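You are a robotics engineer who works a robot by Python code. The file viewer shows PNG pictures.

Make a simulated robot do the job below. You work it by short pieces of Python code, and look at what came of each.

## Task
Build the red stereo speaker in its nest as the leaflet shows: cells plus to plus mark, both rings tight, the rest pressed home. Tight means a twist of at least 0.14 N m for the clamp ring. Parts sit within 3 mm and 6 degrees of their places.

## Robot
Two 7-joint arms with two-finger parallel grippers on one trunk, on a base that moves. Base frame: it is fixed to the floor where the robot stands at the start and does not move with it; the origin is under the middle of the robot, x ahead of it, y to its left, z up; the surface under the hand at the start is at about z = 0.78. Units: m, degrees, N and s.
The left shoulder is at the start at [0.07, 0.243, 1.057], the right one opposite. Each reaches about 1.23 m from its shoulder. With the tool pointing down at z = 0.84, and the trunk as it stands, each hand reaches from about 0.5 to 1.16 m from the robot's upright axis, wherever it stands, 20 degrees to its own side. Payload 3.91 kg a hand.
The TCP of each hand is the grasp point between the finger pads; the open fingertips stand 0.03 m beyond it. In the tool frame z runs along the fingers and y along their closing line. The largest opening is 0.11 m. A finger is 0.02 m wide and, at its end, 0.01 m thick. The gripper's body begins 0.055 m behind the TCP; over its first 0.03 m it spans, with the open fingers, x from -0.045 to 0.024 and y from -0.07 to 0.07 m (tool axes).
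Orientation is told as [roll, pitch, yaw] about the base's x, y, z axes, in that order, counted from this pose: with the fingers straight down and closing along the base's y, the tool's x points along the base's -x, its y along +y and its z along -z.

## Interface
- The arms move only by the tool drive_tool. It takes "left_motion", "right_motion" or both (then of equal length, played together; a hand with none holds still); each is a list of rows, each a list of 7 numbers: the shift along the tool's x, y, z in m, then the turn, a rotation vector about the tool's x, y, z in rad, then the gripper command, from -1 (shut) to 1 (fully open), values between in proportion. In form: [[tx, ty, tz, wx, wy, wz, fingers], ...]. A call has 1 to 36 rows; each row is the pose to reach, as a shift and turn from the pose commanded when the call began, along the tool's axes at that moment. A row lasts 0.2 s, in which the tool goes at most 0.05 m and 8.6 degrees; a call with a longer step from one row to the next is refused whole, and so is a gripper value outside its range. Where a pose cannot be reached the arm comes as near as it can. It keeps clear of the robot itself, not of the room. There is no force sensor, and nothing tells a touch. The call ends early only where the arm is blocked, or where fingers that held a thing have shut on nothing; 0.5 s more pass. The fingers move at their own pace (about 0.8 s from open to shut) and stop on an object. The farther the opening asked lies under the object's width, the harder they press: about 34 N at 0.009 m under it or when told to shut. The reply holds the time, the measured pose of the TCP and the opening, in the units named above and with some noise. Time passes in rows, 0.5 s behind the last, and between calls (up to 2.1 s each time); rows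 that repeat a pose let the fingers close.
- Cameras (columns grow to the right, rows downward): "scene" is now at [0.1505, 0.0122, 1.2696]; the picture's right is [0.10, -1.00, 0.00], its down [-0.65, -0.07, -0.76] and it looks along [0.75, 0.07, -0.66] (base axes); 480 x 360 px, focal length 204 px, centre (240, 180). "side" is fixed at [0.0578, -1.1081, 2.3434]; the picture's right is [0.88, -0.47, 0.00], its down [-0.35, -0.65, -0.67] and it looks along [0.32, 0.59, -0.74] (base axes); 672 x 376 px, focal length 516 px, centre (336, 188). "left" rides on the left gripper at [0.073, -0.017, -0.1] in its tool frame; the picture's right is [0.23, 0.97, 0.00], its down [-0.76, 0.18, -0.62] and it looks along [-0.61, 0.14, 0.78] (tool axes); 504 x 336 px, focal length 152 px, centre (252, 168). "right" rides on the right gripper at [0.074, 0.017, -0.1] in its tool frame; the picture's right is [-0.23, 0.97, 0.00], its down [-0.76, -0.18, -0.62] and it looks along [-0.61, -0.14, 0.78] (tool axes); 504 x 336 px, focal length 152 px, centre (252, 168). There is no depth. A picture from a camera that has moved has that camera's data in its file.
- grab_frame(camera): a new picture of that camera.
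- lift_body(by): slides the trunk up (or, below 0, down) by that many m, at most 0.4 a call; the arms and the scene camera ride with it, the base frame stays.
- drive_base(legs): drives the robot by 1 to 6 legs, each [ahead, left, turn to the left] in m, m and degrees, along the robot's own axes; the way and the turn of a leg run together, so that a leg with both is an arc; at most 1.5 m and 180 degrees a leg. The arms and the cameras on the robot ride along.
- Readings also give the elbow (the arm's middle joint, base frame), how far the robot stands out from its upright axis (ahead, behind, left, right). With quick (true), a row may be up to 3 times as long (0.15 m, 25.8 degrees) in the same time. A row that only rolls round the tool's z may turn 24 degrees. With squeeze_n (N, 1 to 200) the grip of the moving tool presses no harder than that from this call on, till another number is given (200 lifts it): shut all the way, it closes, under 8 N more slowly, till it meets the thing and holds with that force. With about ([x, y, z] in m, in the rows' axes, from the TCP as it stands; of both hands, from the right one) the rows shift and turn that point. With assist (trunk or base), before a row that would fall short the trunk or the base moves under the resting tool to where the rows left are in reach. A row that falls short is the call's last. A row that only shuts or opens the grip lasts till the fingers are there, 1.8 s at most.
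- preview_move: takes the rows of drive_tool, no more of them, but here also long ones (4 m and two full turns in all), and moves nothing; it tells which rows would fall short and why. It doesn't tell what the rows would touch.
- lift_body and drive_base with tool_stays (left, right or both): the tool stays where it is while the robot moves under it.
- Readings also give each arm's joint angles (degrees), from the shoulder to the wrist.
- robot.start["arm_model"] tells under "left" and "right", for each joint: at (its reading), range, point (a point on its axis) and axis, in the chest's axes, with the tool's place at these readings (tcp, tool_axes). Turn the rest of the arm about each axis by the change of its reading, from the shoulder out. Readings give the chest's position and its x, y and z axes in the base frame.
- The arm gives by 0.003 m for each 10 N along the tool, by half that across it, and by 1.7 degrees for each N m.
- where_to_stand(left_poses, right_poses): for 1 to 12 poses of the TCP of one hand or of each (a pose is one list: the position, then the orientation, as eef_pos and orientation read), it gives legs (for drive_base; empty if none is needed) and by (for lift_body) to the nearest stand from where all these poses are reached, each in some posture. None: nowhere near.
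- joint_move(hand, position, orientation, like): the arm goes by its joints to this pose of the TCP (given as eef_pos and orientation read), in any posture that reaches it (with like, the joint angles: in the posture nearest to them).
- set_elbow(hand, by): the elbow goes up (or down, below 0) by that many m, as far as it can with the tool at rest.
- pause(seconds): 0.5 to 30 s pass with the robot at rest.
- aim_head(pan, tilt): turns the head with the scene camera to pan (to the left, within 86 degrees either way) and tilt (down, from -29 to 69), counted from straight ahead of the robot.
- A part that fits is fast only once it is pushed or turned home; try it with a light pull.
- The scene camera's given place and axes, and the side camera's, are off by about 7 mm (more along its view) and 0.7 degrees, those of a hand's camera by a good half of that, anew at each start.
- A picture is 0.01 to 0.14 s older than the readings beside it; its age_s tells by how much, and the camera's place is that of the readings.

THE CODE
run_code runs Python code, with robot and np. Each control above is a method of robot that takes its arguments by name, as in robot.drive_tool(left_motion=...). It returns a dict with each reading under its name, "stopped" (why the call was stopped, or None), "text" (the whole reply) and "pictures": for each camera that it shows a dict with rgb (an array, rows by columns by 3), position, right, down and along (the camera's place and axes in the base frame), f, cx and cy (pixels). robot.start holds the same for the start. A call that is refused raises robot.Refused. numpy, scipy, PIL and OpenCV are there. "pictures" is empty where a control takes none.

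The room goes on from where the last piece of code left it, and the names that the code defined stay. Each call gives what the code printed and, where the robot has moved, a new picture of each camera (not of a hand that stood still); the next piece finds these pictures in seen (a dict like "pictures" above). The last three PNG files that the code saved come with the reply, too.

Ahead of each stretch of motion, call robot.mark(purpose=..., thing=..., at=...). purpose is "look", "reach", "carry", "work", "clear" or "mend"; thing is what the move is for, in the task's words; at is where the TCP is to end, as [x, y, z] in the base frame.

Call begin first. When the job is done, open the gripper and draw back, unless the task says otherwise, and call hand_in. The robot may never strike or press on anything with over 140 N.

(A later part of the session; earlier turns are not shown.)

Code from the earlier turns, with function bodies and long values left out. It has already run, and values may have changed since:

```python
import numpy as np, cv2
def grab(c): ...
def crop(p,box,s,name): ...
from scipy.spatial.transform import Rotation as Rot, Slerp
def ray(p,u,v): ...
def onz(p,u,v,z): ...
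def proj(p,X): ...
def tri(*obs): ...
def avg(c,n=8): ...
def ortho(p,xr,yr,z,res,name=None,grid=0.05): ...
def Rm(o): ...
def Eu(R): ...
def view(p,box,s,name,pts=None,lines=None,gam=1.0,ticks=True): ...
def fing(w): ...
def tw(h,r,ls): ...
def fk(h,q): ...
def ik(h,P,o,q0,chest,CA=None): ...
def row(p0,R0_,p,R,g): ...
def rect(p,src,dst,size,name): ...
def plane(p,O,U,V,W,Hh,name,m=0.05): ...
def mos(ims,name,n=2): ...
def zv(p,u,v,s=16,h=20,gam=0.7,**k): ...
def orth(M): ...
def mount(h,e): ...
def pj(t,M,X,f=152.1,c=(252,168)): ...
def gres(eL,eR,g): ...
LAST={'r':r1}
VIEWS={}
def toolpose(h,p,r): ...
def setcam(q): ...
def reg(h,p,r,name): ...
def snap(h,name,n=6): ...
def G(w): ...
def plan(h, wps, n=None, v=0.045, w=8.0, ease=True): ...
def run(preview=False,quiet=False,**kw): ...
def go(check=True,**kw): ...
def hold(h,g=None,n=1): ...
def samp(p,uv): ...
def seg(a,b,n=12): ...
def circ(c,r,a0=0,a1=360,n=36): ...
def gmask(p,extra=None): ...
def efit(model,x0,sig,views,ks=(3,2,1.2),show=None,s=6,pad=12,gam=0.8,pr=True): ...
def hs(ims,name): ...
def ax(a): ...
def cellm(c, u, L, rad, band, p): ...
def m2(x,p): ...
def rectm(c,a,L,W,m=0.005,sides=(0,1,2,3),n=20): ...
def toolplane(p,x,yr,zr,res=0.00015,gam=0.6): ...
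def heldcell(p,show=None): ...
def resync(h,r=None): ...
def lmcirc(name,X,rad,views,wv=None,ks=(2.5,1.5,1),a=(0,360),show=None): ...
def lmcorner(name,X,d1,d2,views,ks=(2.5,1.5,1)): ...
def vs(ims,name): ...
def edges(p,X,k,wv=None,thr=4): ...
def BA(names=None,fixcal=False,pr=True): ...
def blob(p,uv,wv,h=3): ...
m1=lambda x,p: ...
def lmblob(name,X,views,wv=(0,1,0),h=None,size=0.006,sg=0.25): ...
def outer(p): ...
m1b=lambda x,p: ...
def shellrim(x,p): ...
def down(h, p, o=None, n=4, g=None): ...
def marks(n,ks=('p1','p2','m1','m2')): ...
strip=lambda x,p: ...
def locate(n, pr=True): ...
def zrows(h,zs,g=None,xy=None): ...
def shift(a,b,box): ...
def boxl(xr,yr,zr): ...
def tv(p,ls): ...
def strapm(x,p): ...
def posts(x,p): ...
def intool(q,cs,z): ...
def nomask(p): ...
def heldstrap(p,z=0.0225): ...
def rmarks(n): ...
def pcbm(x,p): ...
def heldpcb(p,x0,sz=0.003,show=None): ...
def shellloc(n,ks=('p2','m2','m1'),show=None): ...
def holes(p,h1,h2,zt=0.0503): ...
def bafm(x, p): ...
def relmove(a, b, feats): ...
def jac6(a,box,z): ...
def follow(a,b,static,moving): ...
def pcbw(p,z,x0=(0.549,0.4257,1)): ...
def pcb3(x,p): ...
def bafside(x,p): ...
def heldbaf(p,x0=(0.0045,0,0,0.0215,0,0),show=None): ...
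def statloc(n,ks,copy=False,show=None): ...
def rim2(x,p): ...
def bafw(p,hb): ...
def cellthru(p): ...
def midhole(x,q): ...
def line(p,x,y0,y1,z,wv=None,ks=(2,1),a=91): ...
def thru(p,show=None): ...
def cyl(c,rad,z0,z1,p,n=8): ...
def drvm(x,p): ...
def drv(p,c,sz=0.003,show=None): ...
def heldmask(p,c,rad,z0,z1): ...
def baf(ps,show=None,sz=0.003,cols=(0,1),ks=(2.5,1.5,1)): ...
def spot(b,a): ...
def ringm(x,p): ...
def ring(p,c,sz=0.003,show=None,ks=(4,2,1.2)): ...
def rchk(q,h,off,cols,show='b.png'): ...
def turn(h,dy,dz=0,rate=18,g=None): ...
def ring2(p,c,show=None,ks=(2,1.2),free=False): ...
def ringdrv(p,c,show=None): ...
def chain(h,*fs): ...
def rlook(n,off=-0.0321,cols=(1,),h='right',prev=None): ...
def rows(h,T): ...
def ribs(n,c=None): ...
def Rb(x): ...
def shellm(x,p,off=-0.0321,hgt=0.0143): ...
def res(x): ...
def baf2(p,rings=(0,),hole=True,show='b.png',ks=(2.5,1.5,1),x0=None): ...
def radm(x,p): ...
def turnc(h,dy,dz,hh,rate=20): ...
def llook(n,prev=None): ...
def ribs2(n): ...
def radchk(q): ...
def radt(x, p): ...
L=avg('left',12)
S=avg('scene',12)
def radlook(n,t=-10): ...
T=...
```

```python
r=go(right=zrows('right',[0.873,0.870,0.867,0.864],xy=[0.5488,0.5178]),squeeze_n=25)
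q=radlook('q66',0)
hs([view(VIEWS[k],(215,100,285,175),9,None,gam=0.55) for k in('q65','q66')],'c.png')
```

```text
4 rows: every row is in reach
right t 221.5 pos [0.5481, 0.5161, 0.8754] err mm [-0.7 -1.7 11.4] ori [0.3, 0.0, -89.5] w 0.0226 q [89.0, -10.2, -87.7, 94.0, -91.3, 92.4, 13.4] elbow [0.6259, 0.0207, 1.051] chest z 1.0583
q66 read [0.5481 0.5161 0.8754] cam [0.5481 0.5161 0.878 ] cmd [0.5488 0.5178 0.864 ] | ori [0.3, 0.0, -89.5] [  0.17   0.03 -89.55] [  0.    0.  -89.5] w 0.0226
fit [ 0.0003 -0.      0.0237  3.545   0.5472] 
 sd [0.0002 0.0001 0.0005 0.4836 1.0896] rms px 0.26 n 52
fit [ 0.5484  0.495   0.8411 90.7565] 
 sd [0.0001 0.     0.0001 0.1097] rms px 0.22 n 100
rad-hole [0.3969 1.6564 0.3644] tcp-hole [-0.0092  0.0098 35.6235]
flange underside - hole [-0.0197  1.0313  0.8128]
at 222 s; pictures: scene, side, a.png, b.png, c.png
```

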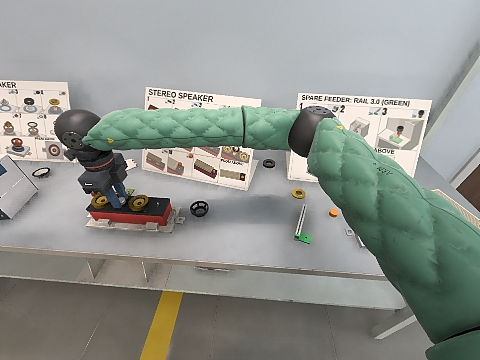

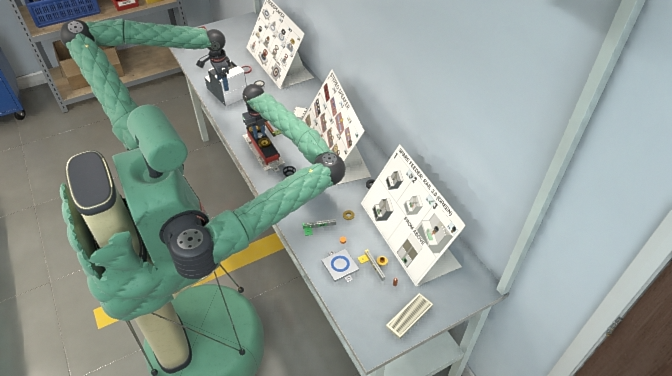

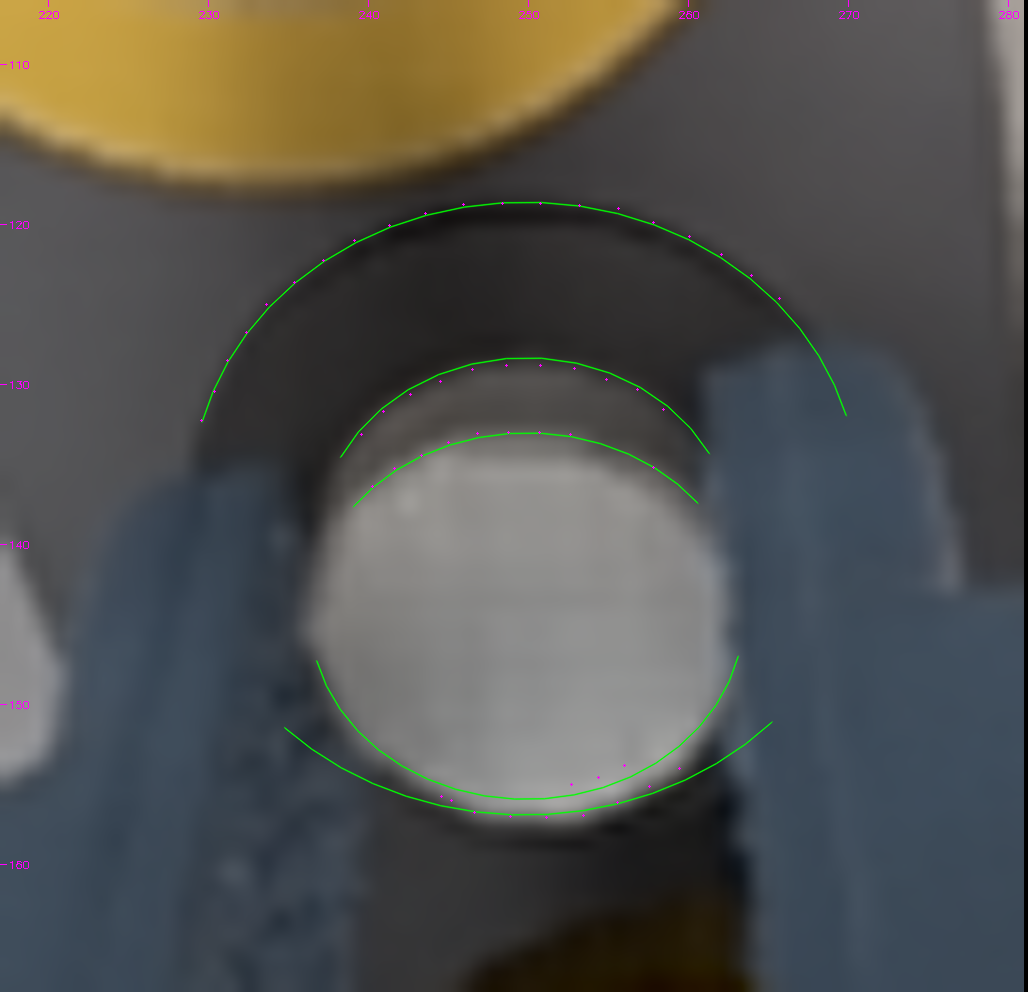

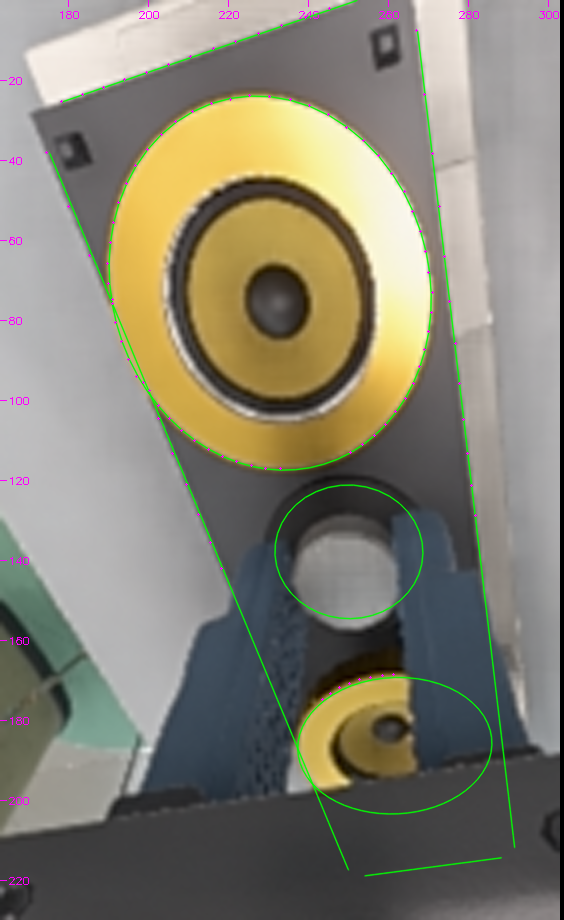

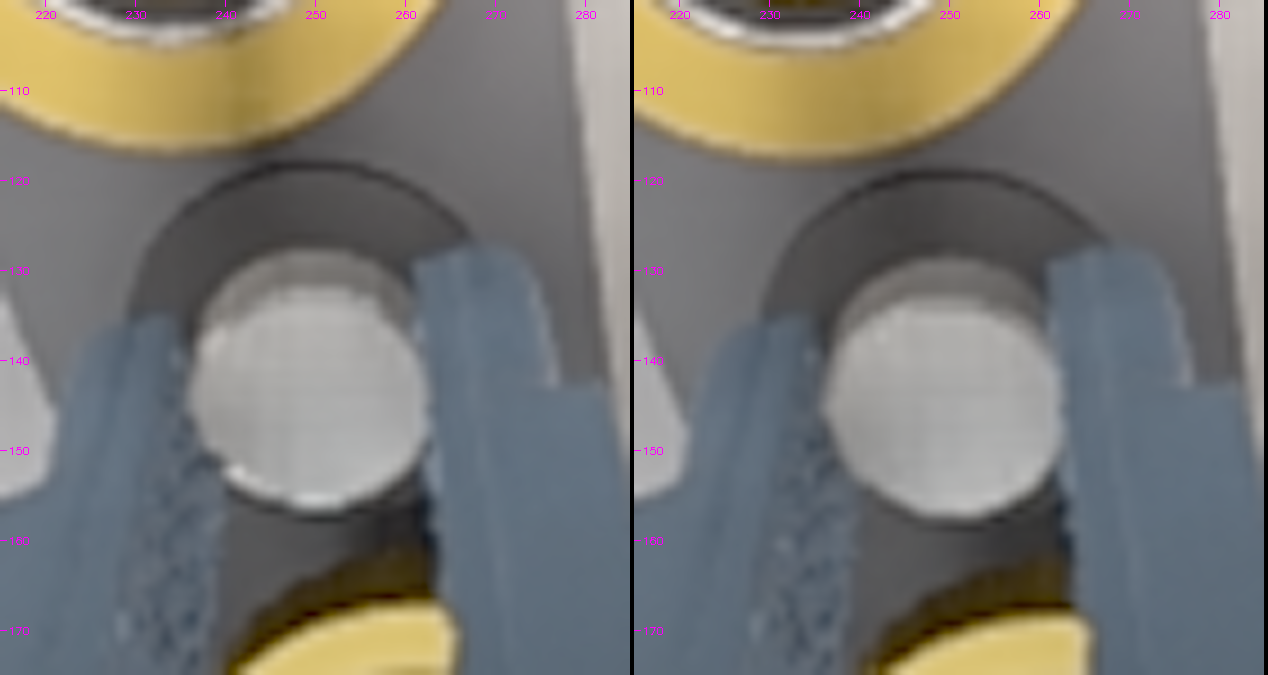

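```python
r=go(right=zrows('right',[0.871,0.877,0.880,0.8815]),squeeze_n=15)
q=radlook('q67',0)
a=VIEWS['q66']
for nm,bx in(('boss',(238,124,261,160)),('ringL',(205,40,262,112)),('ringR',(240,166,266,195)),('rail',(305,20,360,75)),('nest',(160,5,178,25))): print(nm,shift(a,q,bx))
hs([view(VIEWS[k],(160,0,320,200),4,None,gam=0.6) for k in('q66','q67')],'c.png')
```

```text
4 rows: every row is in reach
right t 222.6 pos [0.5478, 0.5181, 0.8814] err mm [-1.   0.3 -0.1] ori [0.2, -0.1, -89.5] w 0.0227 q [89.4, -10.0, -87.4, 94.3, -91.0, 92.5, 13.6] elbow [0.6235, 0.0163, 1.0552] chest z 1.0571
q67 read [0.5478 0.5181 0.8814] cam [0.5471 0.5156 0.882 ] cmd [0.5488 0.5178 0.8815] | ori [0.2, -0.1, -89.5] [  0.09   0.03 -89.41] [  0.    0.  -89.5] w 0.0227
fit [ 0.0004 -0.      0.0234  3.6282  0.4525] 
 sd [0.0002 0.0001 0.0005 0.4723 1.0122] rms px 0.23 n 54
fit [ 0.5477  0.4957  0.8462 90.8053] 
 sd [0.0001 0.     0.0001 0.1103] rms px 0.23 n 101
rad-hole [0.4145 1.6521 0.289 ] tcp-hole [ 0.0637  0.0356 35.5501]
flange underside - hole [0.0255 1.1264 1.0319]
boss [0.08 0.16]
ringL [-0.05  0.07]
ringR [-0.01 -0.03]
rail [-1.33 -0.35]
nest [1.41 0.23]
at 223 s; pictures: scene, right, side, a.png, b.png, c.png
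```

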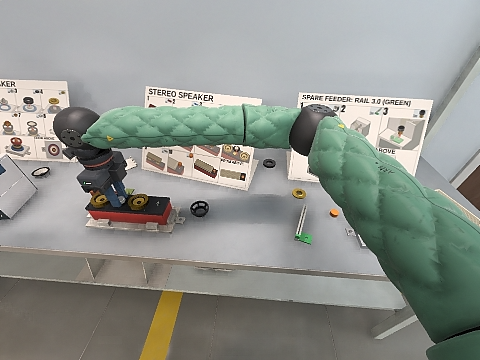

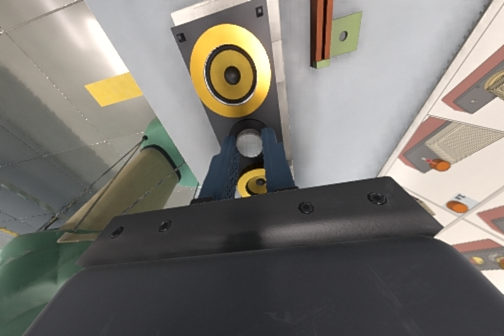

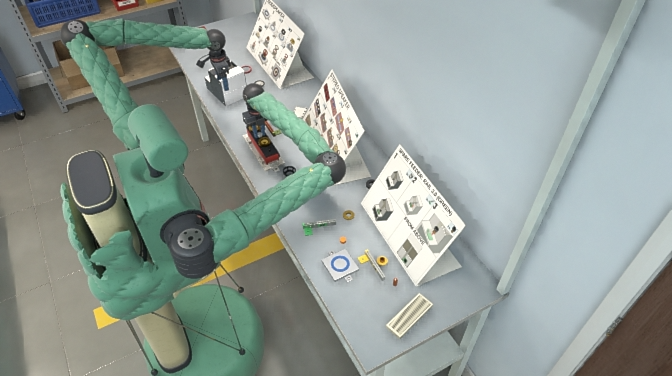

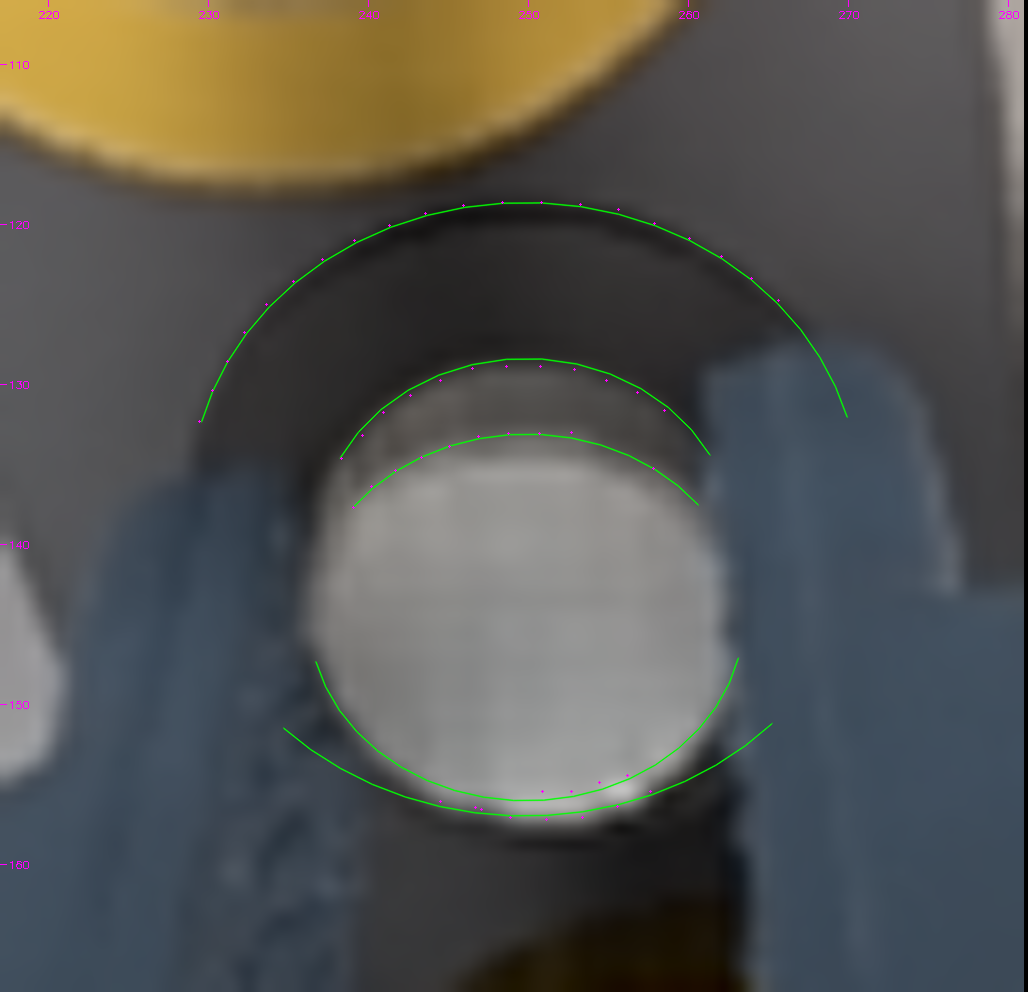

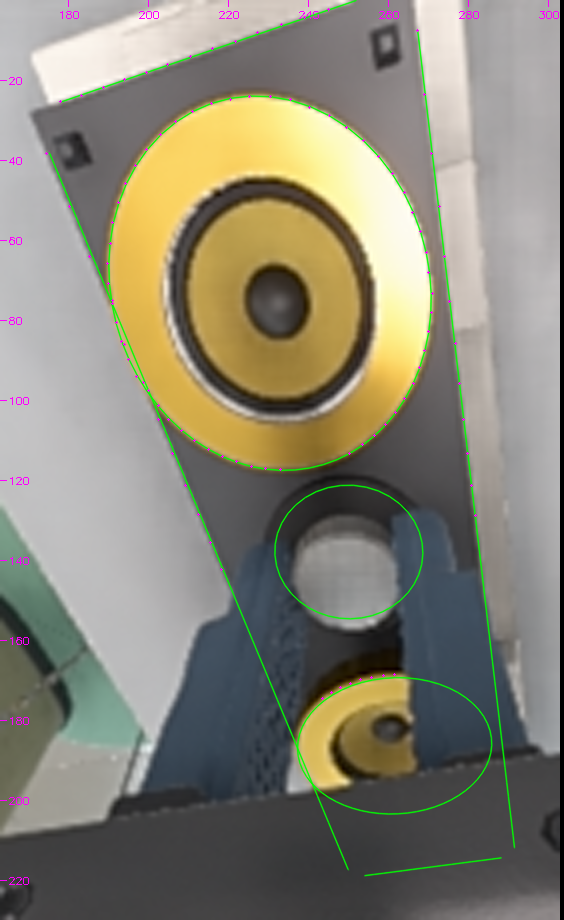

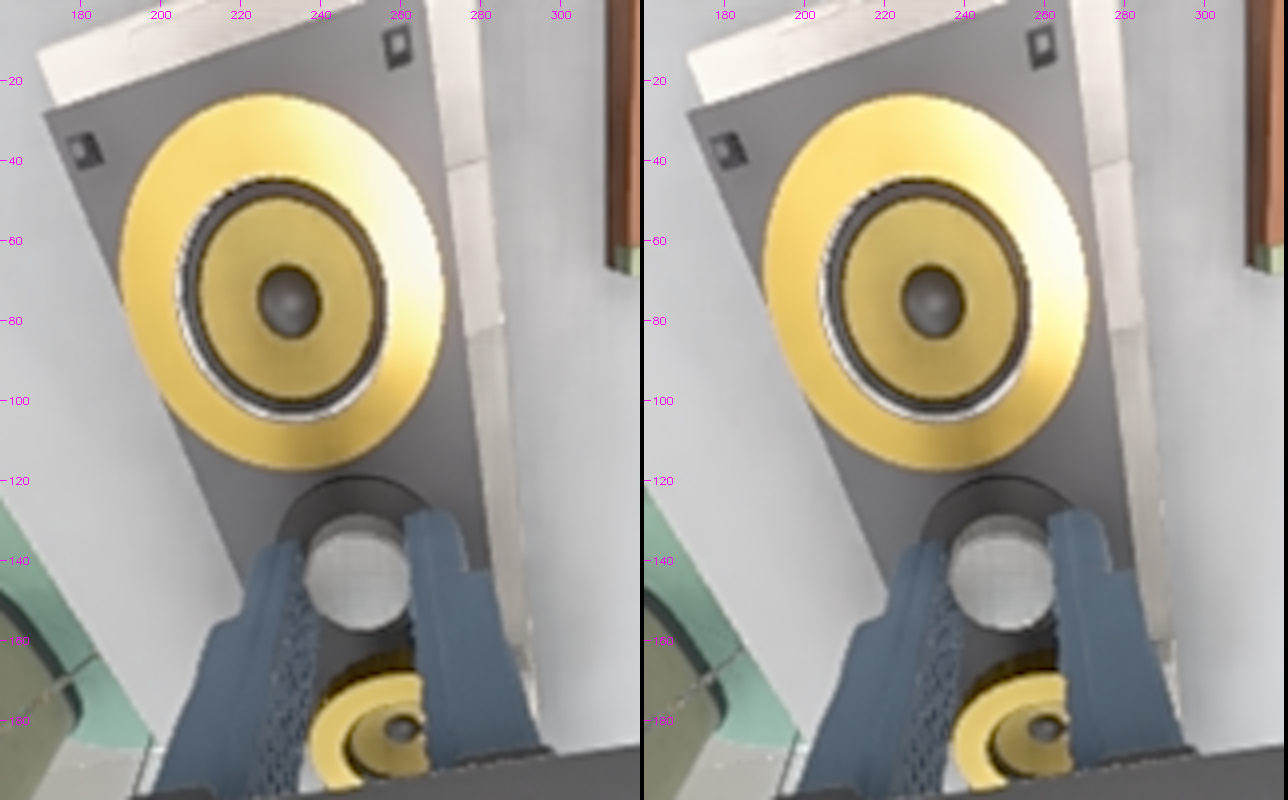

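```python
D=avg('side',12)
a=ortho(D,(0.53,0.80),(-0.60,-0.33),0.797,0.0004,None,grid=0.05)
hs([a,view(D,(375,280,445,345),10,None)],'a.png')
print([k for k in VIEWS if not k[0] in 'lq'])
view(VIEWS['q63'],(370,0,504,240),5,'b.png')
```

```text
[]
at 223 s; pictures: a.png, b.png
```

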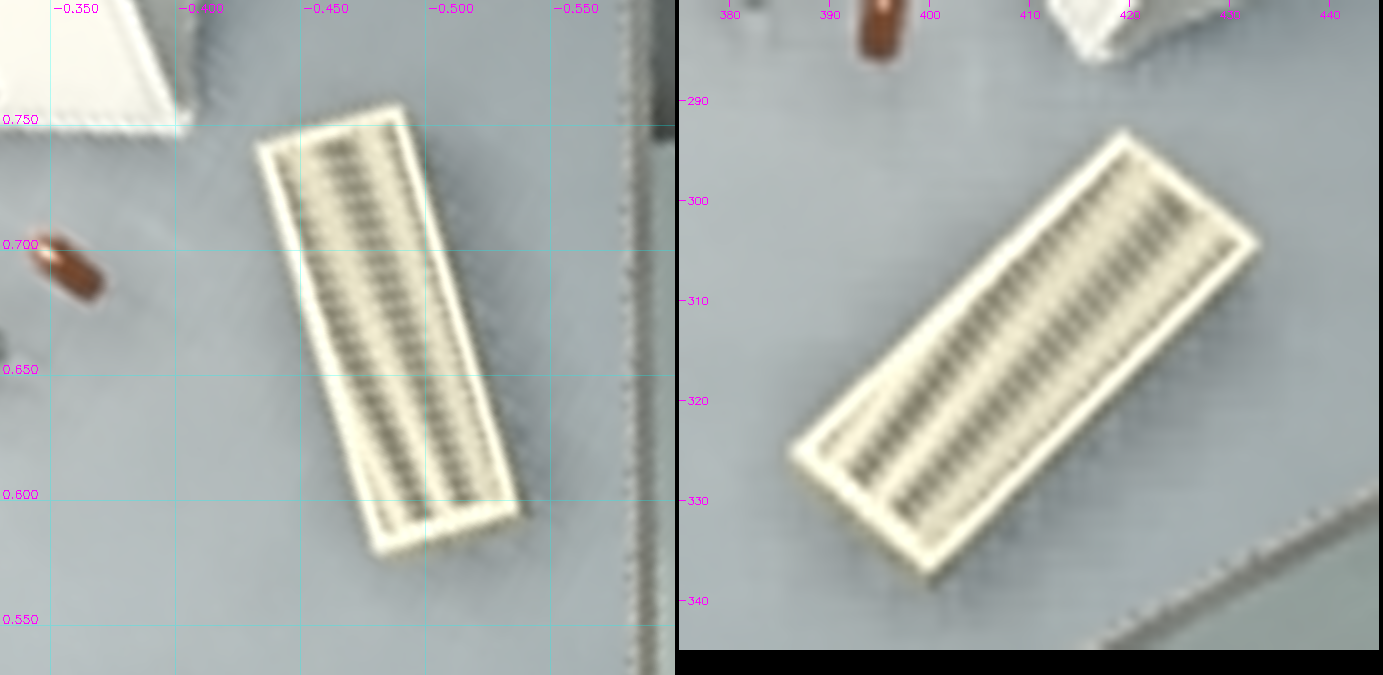

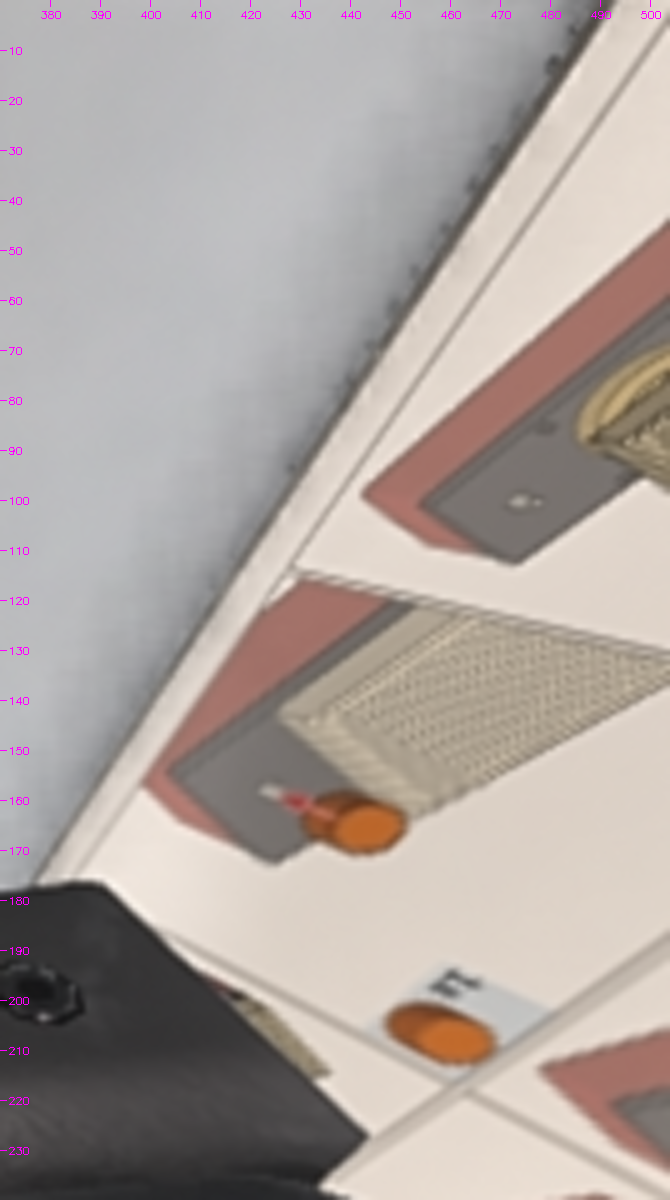

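```python
robot.mark(purpose='clear',thing='passive radiator',at=[0.548,0.516,0.876])
r=go(right=chain('right',lambda:zrows('right',[0.878,0.8745]),lambda:hold('right',G(0.034),1)))
q=snap('right','q68');b=radchk(q)
robot.mark(purpose='reach',thing='grille',at=[0.668,-0.480,0.872])
TR=plan('right',[([0.5488,0.5165,0.905],None,None),([0.548,0.44,0.94],-82,G(0.045)),([0.57,-0.15,0.94],-15,G(0.08)),([0.655,-0.455,0.91],14,None),([0.669,-0.480,0.872],16,None)])
r=go(right=TR)
q=snap('right','q69');view(q,(150,0,350,230),5,'a.png')
```

```text
3 rows: every row is in reach
right t 223.5 pos [0.5468, 0.5166, 0.8767] err mm [-2.  -1.2  2.2] ori [0.2, -0.1, -89.5] w 0.0338 q [89.2, -10.1, -87.7, 94.2, -91.2, 92.4, 13.5] elbow [0.6255, 0.017, 1.0507] chest z 1.0572
q68 read [0.5468 0.5166 0.8767] cam [0.5479 0.5161 0.8788] cmd [0.5488 0.5178 0.8745] | ori [0.2, -0.1, -89.5] [  0.22  -0.13 -89.55] [  0.    0.  -89.5] w 0.0338
fit [ 0.5474  0.4951  0.842  90.9199] 
 sd [0.0001 0.     0.0001 0.0696] rms px 0.24 n 114
rad-hole [0.6498 1.6609 0.5034] tcp-hole [ 0.2557  0.0943 35.7663]
26 rows: every row is in reach
right t 229.7 pos [0.6665, -0.4805, 0.875] err mm [-2.5 -0.5  3. ] ori [0.0, 0.1, 15.9] w 0.0807 q [73.2, 83.6, -71.0, 107.8, -91.1, 92.6, -172.2] elbow [0.1917, -0.6436, 1.0449] chest z 1.0605
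q69 read [ 0.6665 -0.4805  0.875 ] cam [ 0.6682 -0.4799  0.8759] cmd [ 0.669 -0.48   0.872] | ori [0.0, 0.1, 15.9] [ 0.02  0.09 15.85] [ 0.  0. 16.] w 0.0807
at 230 s; pictures: scene, right, side, b.png, a.png
```

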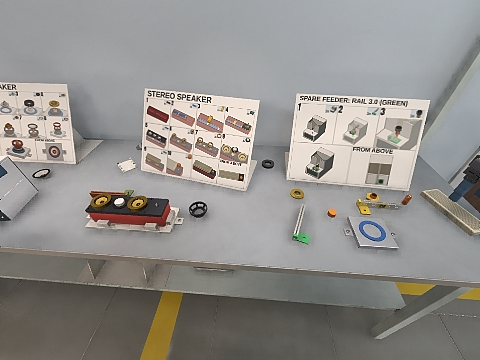

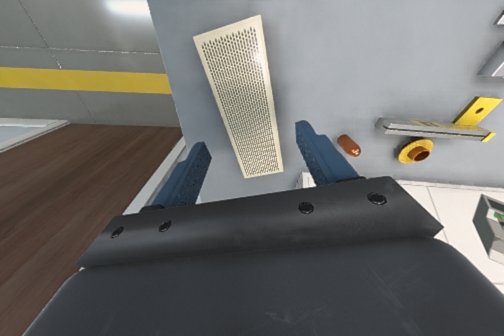

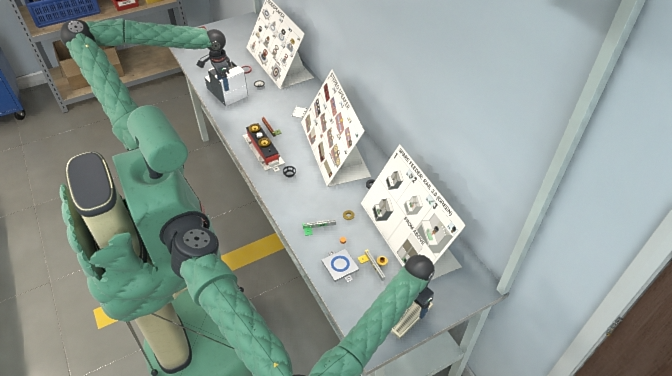

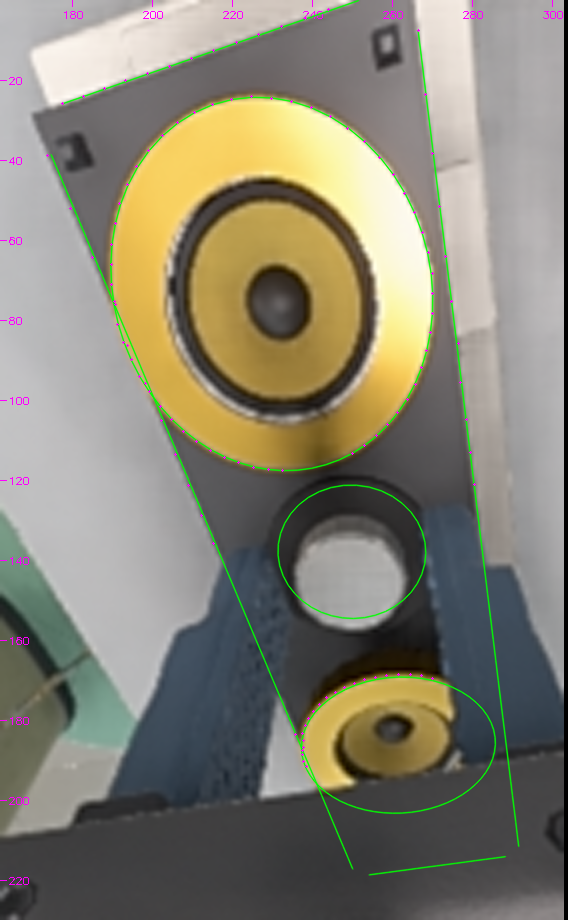

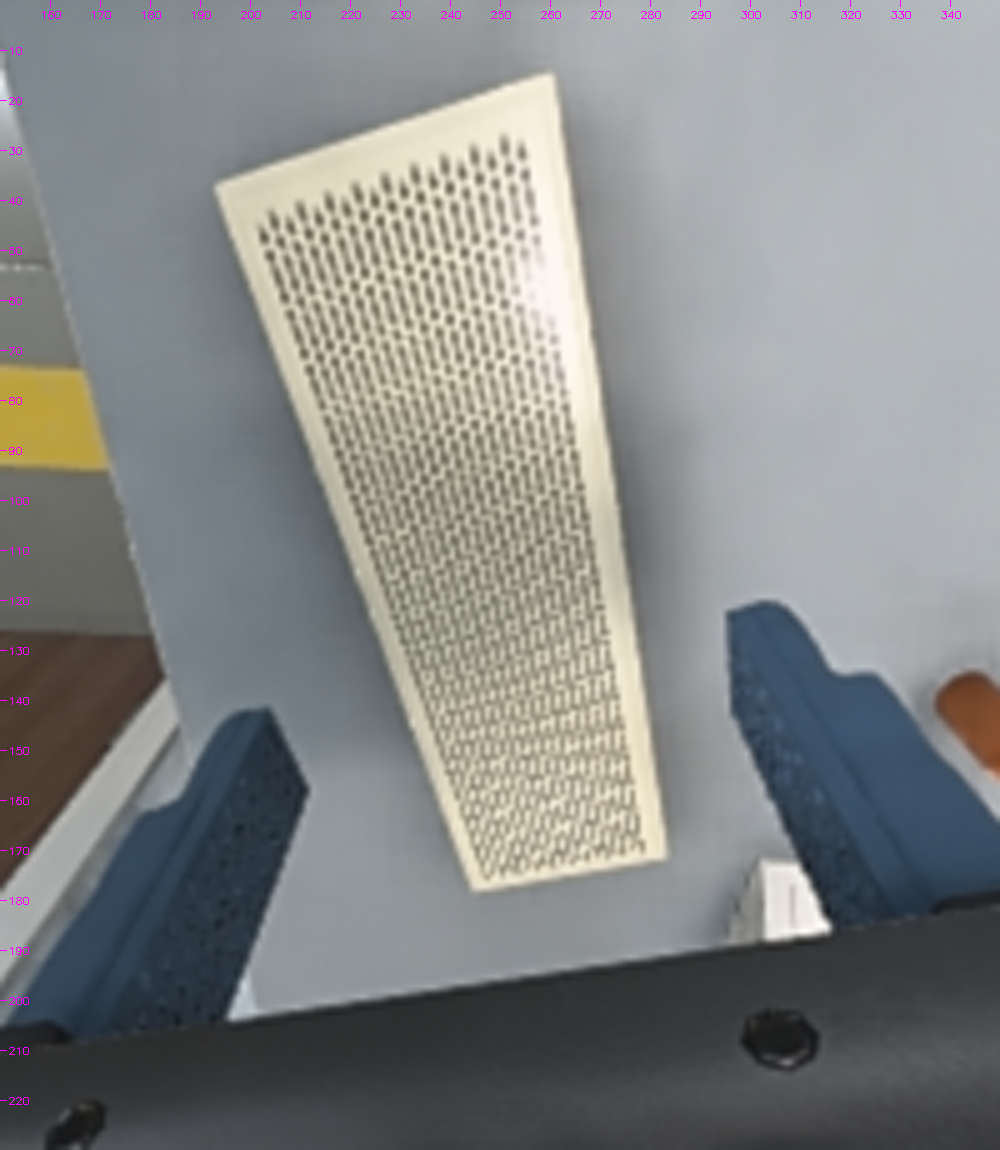

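```python
print(LAST['r']['text'])
def grm(x,p): return rectm(x[:3],x[3],x[4],x[5],n=30)
cs=np.array([onz(q,u,v,0.798) for u,v in((192.5,37),(261,14),(283.6,171.7),(244.2,178.6))]);print(cs)
g=efit(grm,np.r_[cs.mean(0),16,0.172,0.0602],[.005,.005,.01,2,.01,.00002],[q],show='a.png');print((g[:3]-q['P'])@q['R'])
S=avg('scene',12);hs([view(S,(410,175,480,245),9,None),view(S,(80,180,185,240),7,None,gam=0.7)],'c.png')
p=VIEWS['q68'];print(b);u,v=ax(b[3])
ortho(p,(0.505,0.585),(0.575,0.615),b[2],0.00007,'b.png',grid=0.005)
```

```text
time_s: 229.7
left_eef_pos: [0.4899, 0.7541, 1.0101]
left_orientation: [0.2, 0.2, 0.0]
left_width: 0.0783
left_joint angles: [28.4, 121.4, -31.6, 123.4, 113.5, -75.9, 14.8]
left_elbow: [0.003, 0.8471, 1.3086]
right_eef_pos: [0.6665, -0.4805, 0.875]
right_orientation: [0.0, 0.1, 15.9]
right_width: 0.0807
right_joint angles: [73.2, 83.6, -71.0, 107.8, -91.1, 92.6, -172.2]
right_elbow: [0.1917, -0.6436, 1.0449]
right joints allow a turn about the tool's z of: [340.0, 0.0]
trunk travel left (down, up): [-0.503, 0.437]
robot x, y, heading: [0.0299, 0.1318, -0.1]
stands out: [0.692, 0.27, 0.804, 0.857]
chest position: [0.0346, 0.1318, 1.0605]
chest axes: [[1.0, -0.0038, -0.0046], [0.0038, 1.0, 0.0003], [0.0046, -0.0003, 1.0]]
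head pan, tilt: [5.6, 40.5]
[[ 0.5954 -0.5335  0.798 ]
 [ 0.5785 -0.4763  0.798 ]
 [ 0.7395 -0.4287  0.798 ]
 [ 0.7565 -0.486   0.798 ]]
fit [ 0.6685 -0.4811  0.7952 16.5736  0.1705  0.0602] 
 sd [0.0002 0.0001 0.0003 0.0615 0.0004 0.    ] rms px 0.09 n 90
[-0.001  -0.0012  0.0802]
[ 0.5474  0.4951  0.842  90.9199]
at 230 s; pictures: a.png, c.png, b.png
```

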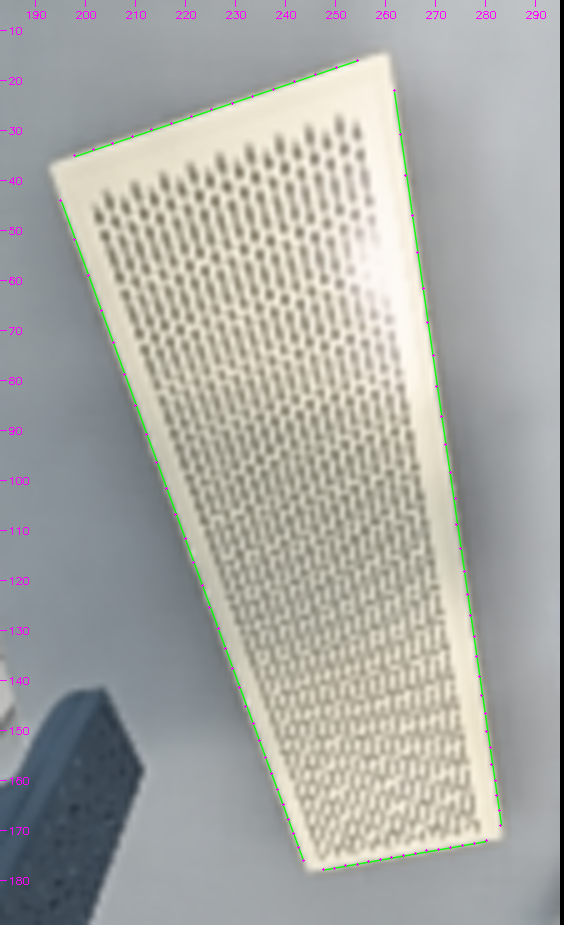

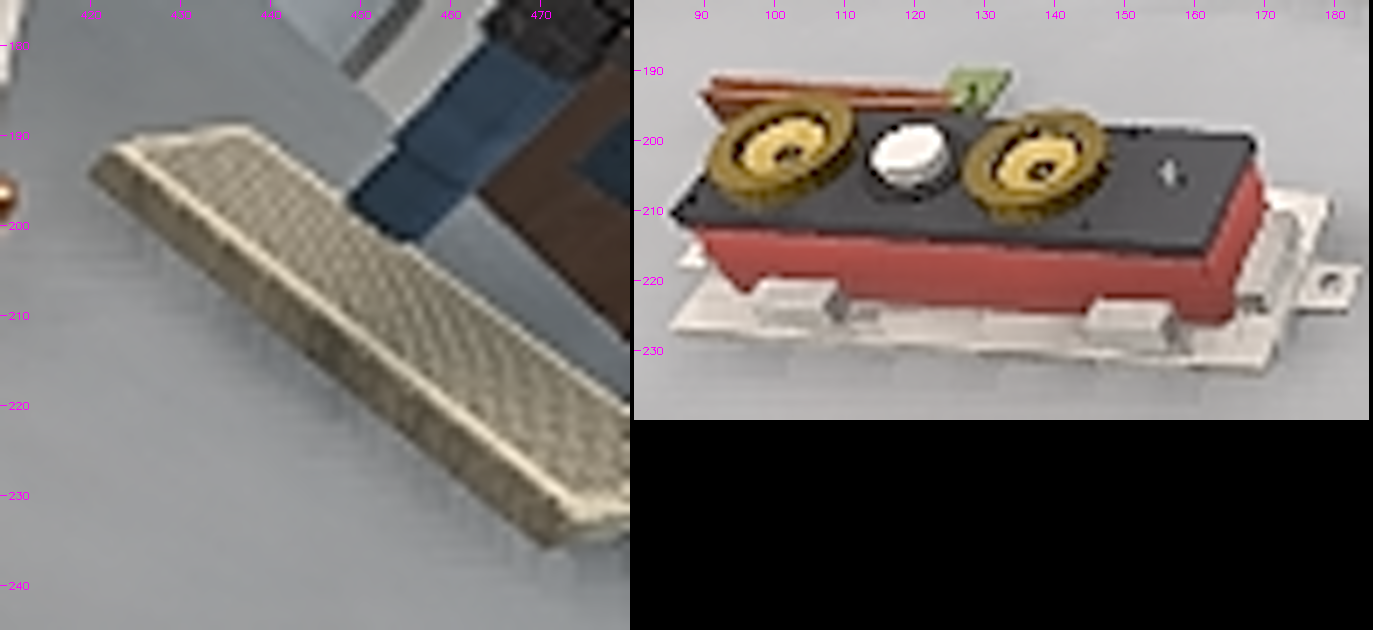

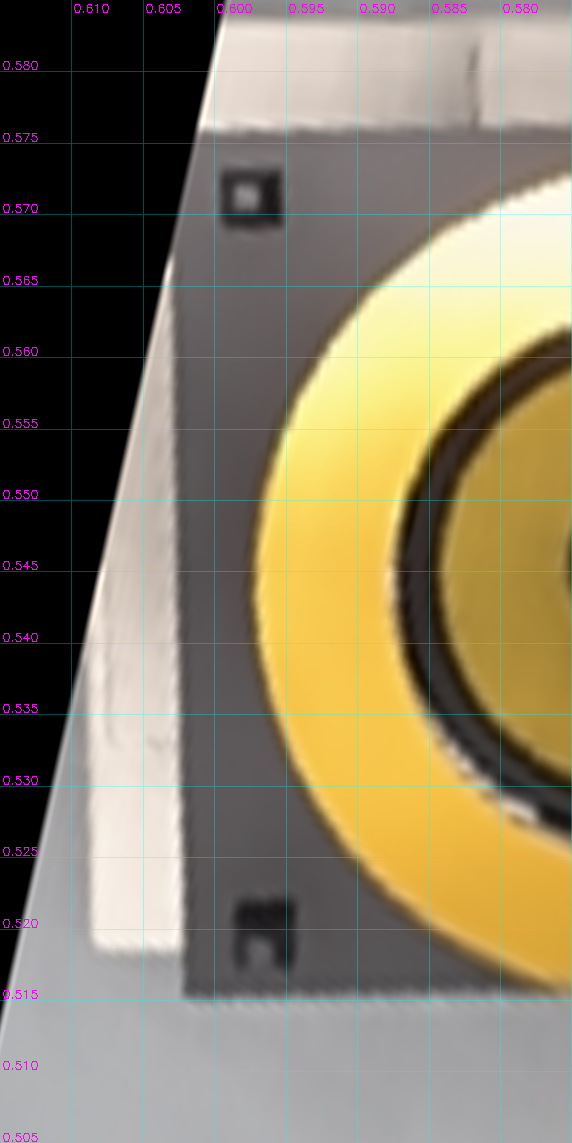

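```python
robot.mark(purpose='reach',thing='grille',at=[0.6685,-0.481,0.813])
r=go(right=down('right',[0.6701,-0.4808,0.8112],n=5,g=G(0.072)))
q=snap('right','q70')
g=efit(grm,g,[.005,.005,.01,2,.01,.00002],[q],show='a.png');print((g[:3]-q['P'])@q['R'])
ims=[]
for n in('q46','q56'):
    p=VIEWS[n];bb=baf([p],cols=());u,v=ax(bb[3]);A=np.arange(-0.045,-0.11,-0.0001);B=np.arange(-0.034,0.034,0.0001)
    X=bb[:3]+A[None,:,None]*u+B[:,None,None]*v
    im=(255*np.clip(samp(p,proj(p,X))/160,0,1)**0.7).astype(np.uint8).copy()
    for s in(-1,1): cv2.rectangle(im,(int((0.057-0.045)/1e-4),int((0.034+s*0.0253-0.002)/1e-4)),(int((0.061-0.045)/1e-4),int((0.034+s*0.0253+0.002)/1e-4)),(0,255,0),1)
    cv2.circle(im,(int((0.0864-0.045)/1e-4),340),40,(0,255,0),1);ims.append(im)
hs(ims,'b.png')
```

```text
5 rows: every row is in reach
right t 231.2 pos [0.6696, -0.4816, 0.814] err mm [-0.5 -0.8  2.8] ori [0.0, 0.1, 15.9] w 0.0717 q [81.4, 83.7, -86.2, 107.3, -92.4, 85.6, -172.4] elbow [0.1939, -0.6458, 1.0447] chest z 1.0578
q70 read [ 0.6696 -0.4816  0.814 ] cam [ 0.6683 -0.4817  0.814 ] cmd [ 0.6701 -0.4808  0.8112] | ori [0.0, 0.1, 15.9] [ 0.11  0.17 15.93] [ 0.  0. 16.] w 0.0717
fit [ 0.6686 -0.4808  0.7947 16.6267  0.17    0.0602] 
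 sd [0.0034 0.001  0.0002 0.0599 0.0071 0.    ] rms px 0.12 n 55
[0.0001 0.0009 0.0193]
fit [ 0.5486  0.4952  0.843  90.9759] 
 sd [0.0002 0.0001 0.0003 0.0931] rms px 0.16 n 41
fit [ 0.5472  0.4966  0.8424 91.0619] 
 sd [0.0001 0.0001 0.0003 0.0904] rms px 0.10 n 38
at 231 s; pictures: scene, right, side, a.png, b.png
```

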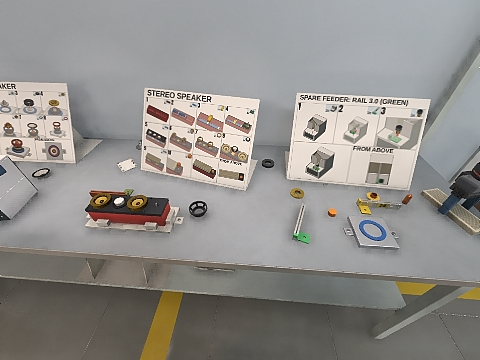

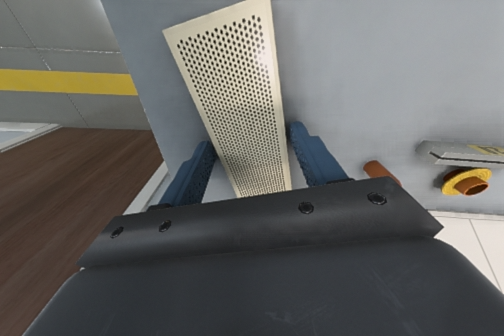

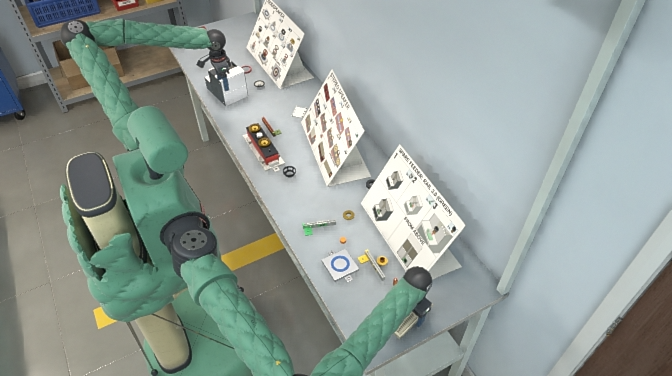

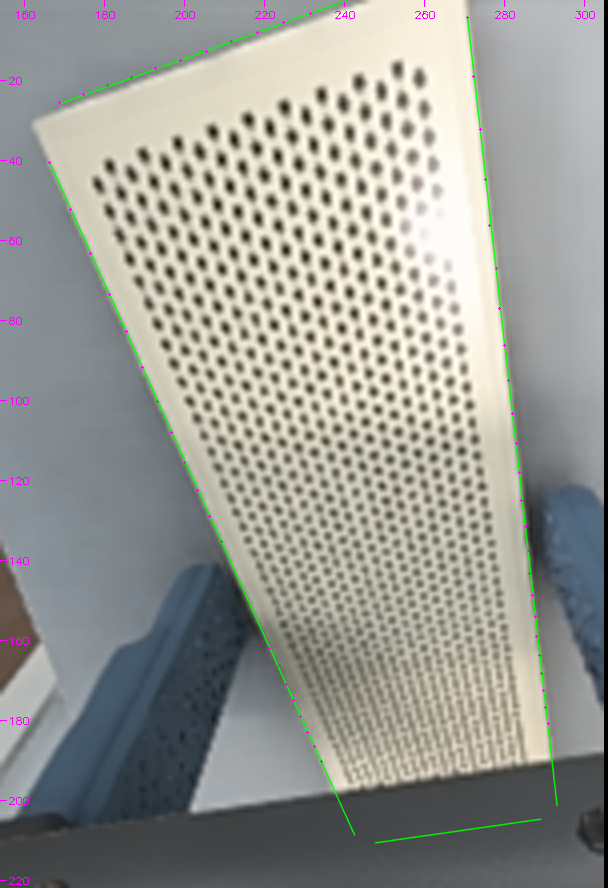

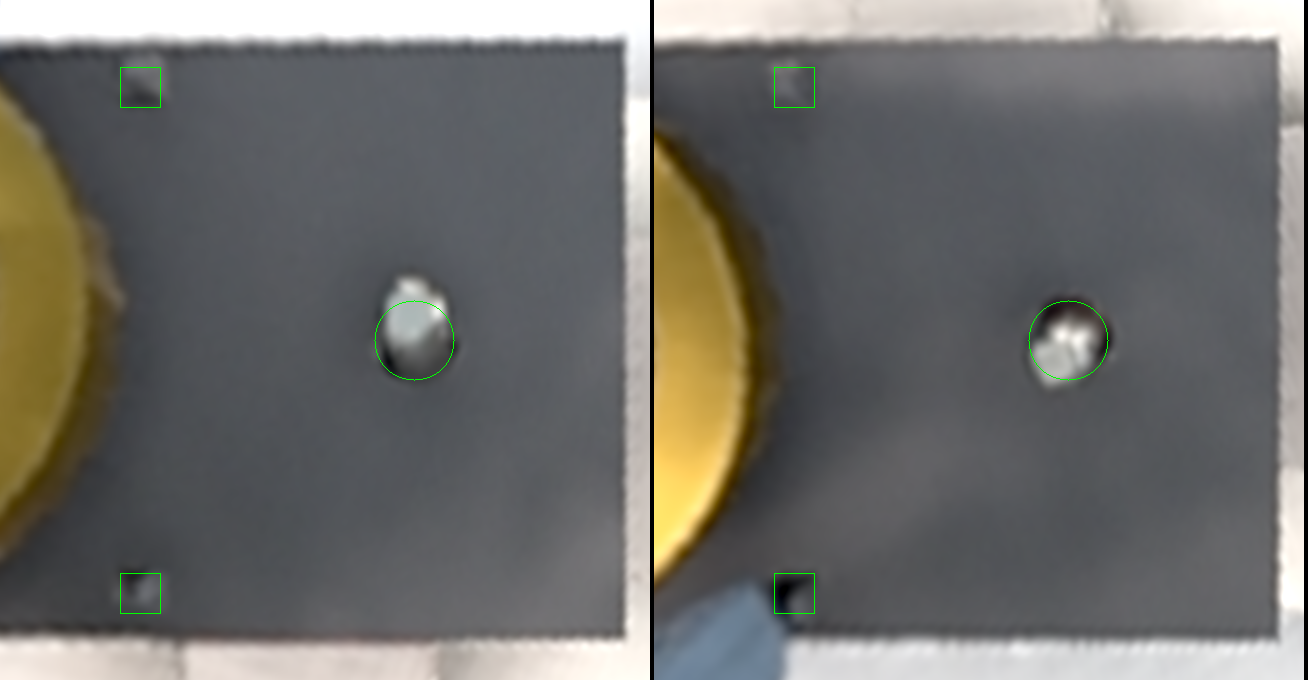

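```python
r=go(right=hold('right',-1,1),squeeze_n=20)
q=snap('right','q71')
def grt(x,p):
    # centre of top in tool, rot about tool z,y,x
    R=p['R']@Rot.from_euler('zyx',x[3:6],degrees=True).as_matrix();o=p['P']+p['R']@x[:3]
    return [c@R.T+o for c in rectm([0,0,0],0,GL,GW,n=40)]
GL,GW=0.1705,0.0602
hG=efit(grt,[0,0,0.019,0,0,0],[.003,.002,.003,2,1,.2],[q],show='a.png')
```

```text
1 rows: every row is in reach
right t 232.3 pos [0.6691, -0.4817, 0.8144] err mm [-1.  -0.9  3.2] ori [0.0, 0.2, 15.8] w 0.0594 q [81.3, 83.7, -86.1, 107.3, -92.5, 85.7, -172.3] elbow [0.1939, -0.6458, 1.0447] chest z 1.0578
q71 read [ 0.6691 -0.4817  0.8144] cam [ 0.6678 -0.4817  0.8144] cmd [ 0.6701 -0.4808  0.8112] | ori [0.0, 0.2, 15.8] [ 0.03  0.23 15.89] [ 0.  0. 16.] w 0.0594
fit [-0.0012 -0.0002  0.0196 -0.4669 -0.1102  0.0163] 
 sd [0.0001 0.0001 0.0002 0.0621 0.2211 0.1958] rms px 0.10 n 63
at 232 s; pictures: scene, right, side, a.png
```

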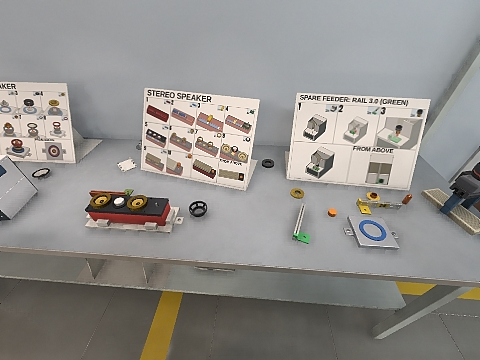

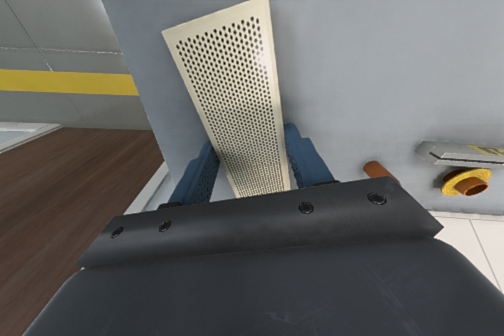

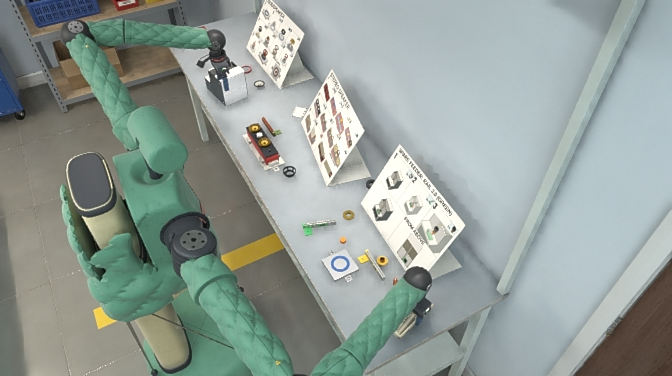

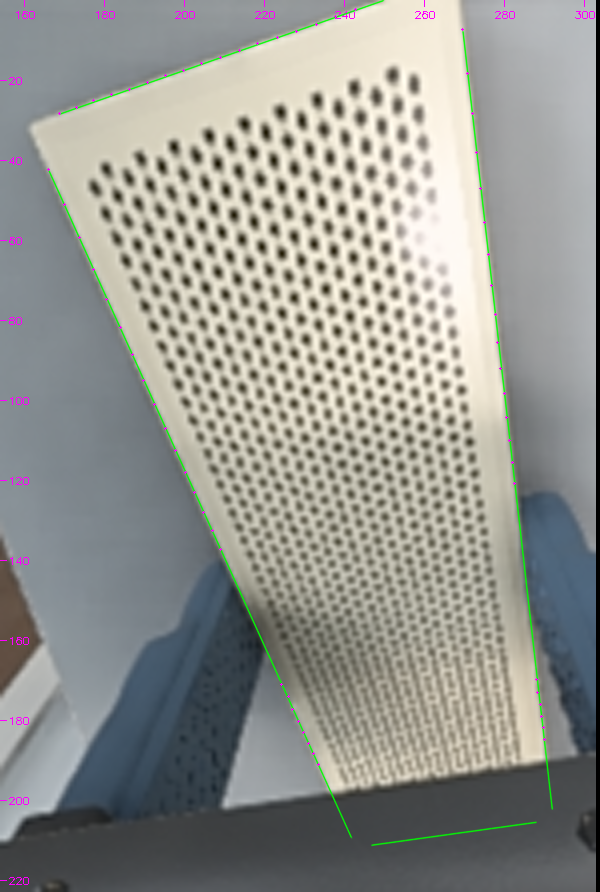

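```python
B68=np.array([0.5474,0.4951,0.842,90.92]);tg=spot(B68,0.0214);print(tg)
robot.mark(purpose='carry',thing='grille',at=[0.5472,0.5172,0.897])
TR=plan('right',[([0.669,-0.480,0.86],15.5,None),([0.61,-0.40,0.925],5,None),([0.55,-0.1,0.94],-35,None),([0.547,0.40,0.94],-86,None),([0.5485,0.505,0.925],-89.5,None),([0.5485,0.5168,0.896],-89.5,None)])
r=go(right=TR)
q=snap('right','q72');hG=efit(grt,hG,[.003,.002,.003,2,3,.2],[q])
hs([view(VIEWS[k],(130,0,400,220),2.6 and 3,None) for k in('q68','q72')],'a.png')
```

```text
[0.5471 0.5165 0.842 ]
27 rows: every row is in reach
right t 238.6 pos [0.5482, 0.5135, 0.8972] err mm [-0.3 -3.3  1.2] ori [-0.1, -0.1, -89.6] w 0.0594 q [94.7, -9.8, -90.1, 94.2, -85.7, 88.5, 13.3] elbow [0.6234, 0.0144, 1.1015] chest z 1.0582
q72 read [0.5482 0.5135 0.8972] cam [0.5483 0.5147 0.8975] cmd [0.5485 0.5168 0.896 ] | ori [-0.1, -0.1, -89.6] [ -0.17  -0.08 -89.56] [  0.    0.  -89.5] w 0.0594
fit [-0.0017 -0.0004  0.0205 -0.5032  0.1925  0.0779] 
 sd [0.0001 0.0001 0.0003 0.0674 0.2575 0.1968] rms px 0.22 n 66
at 239 s; pictures: scene, right, side, a.png
```

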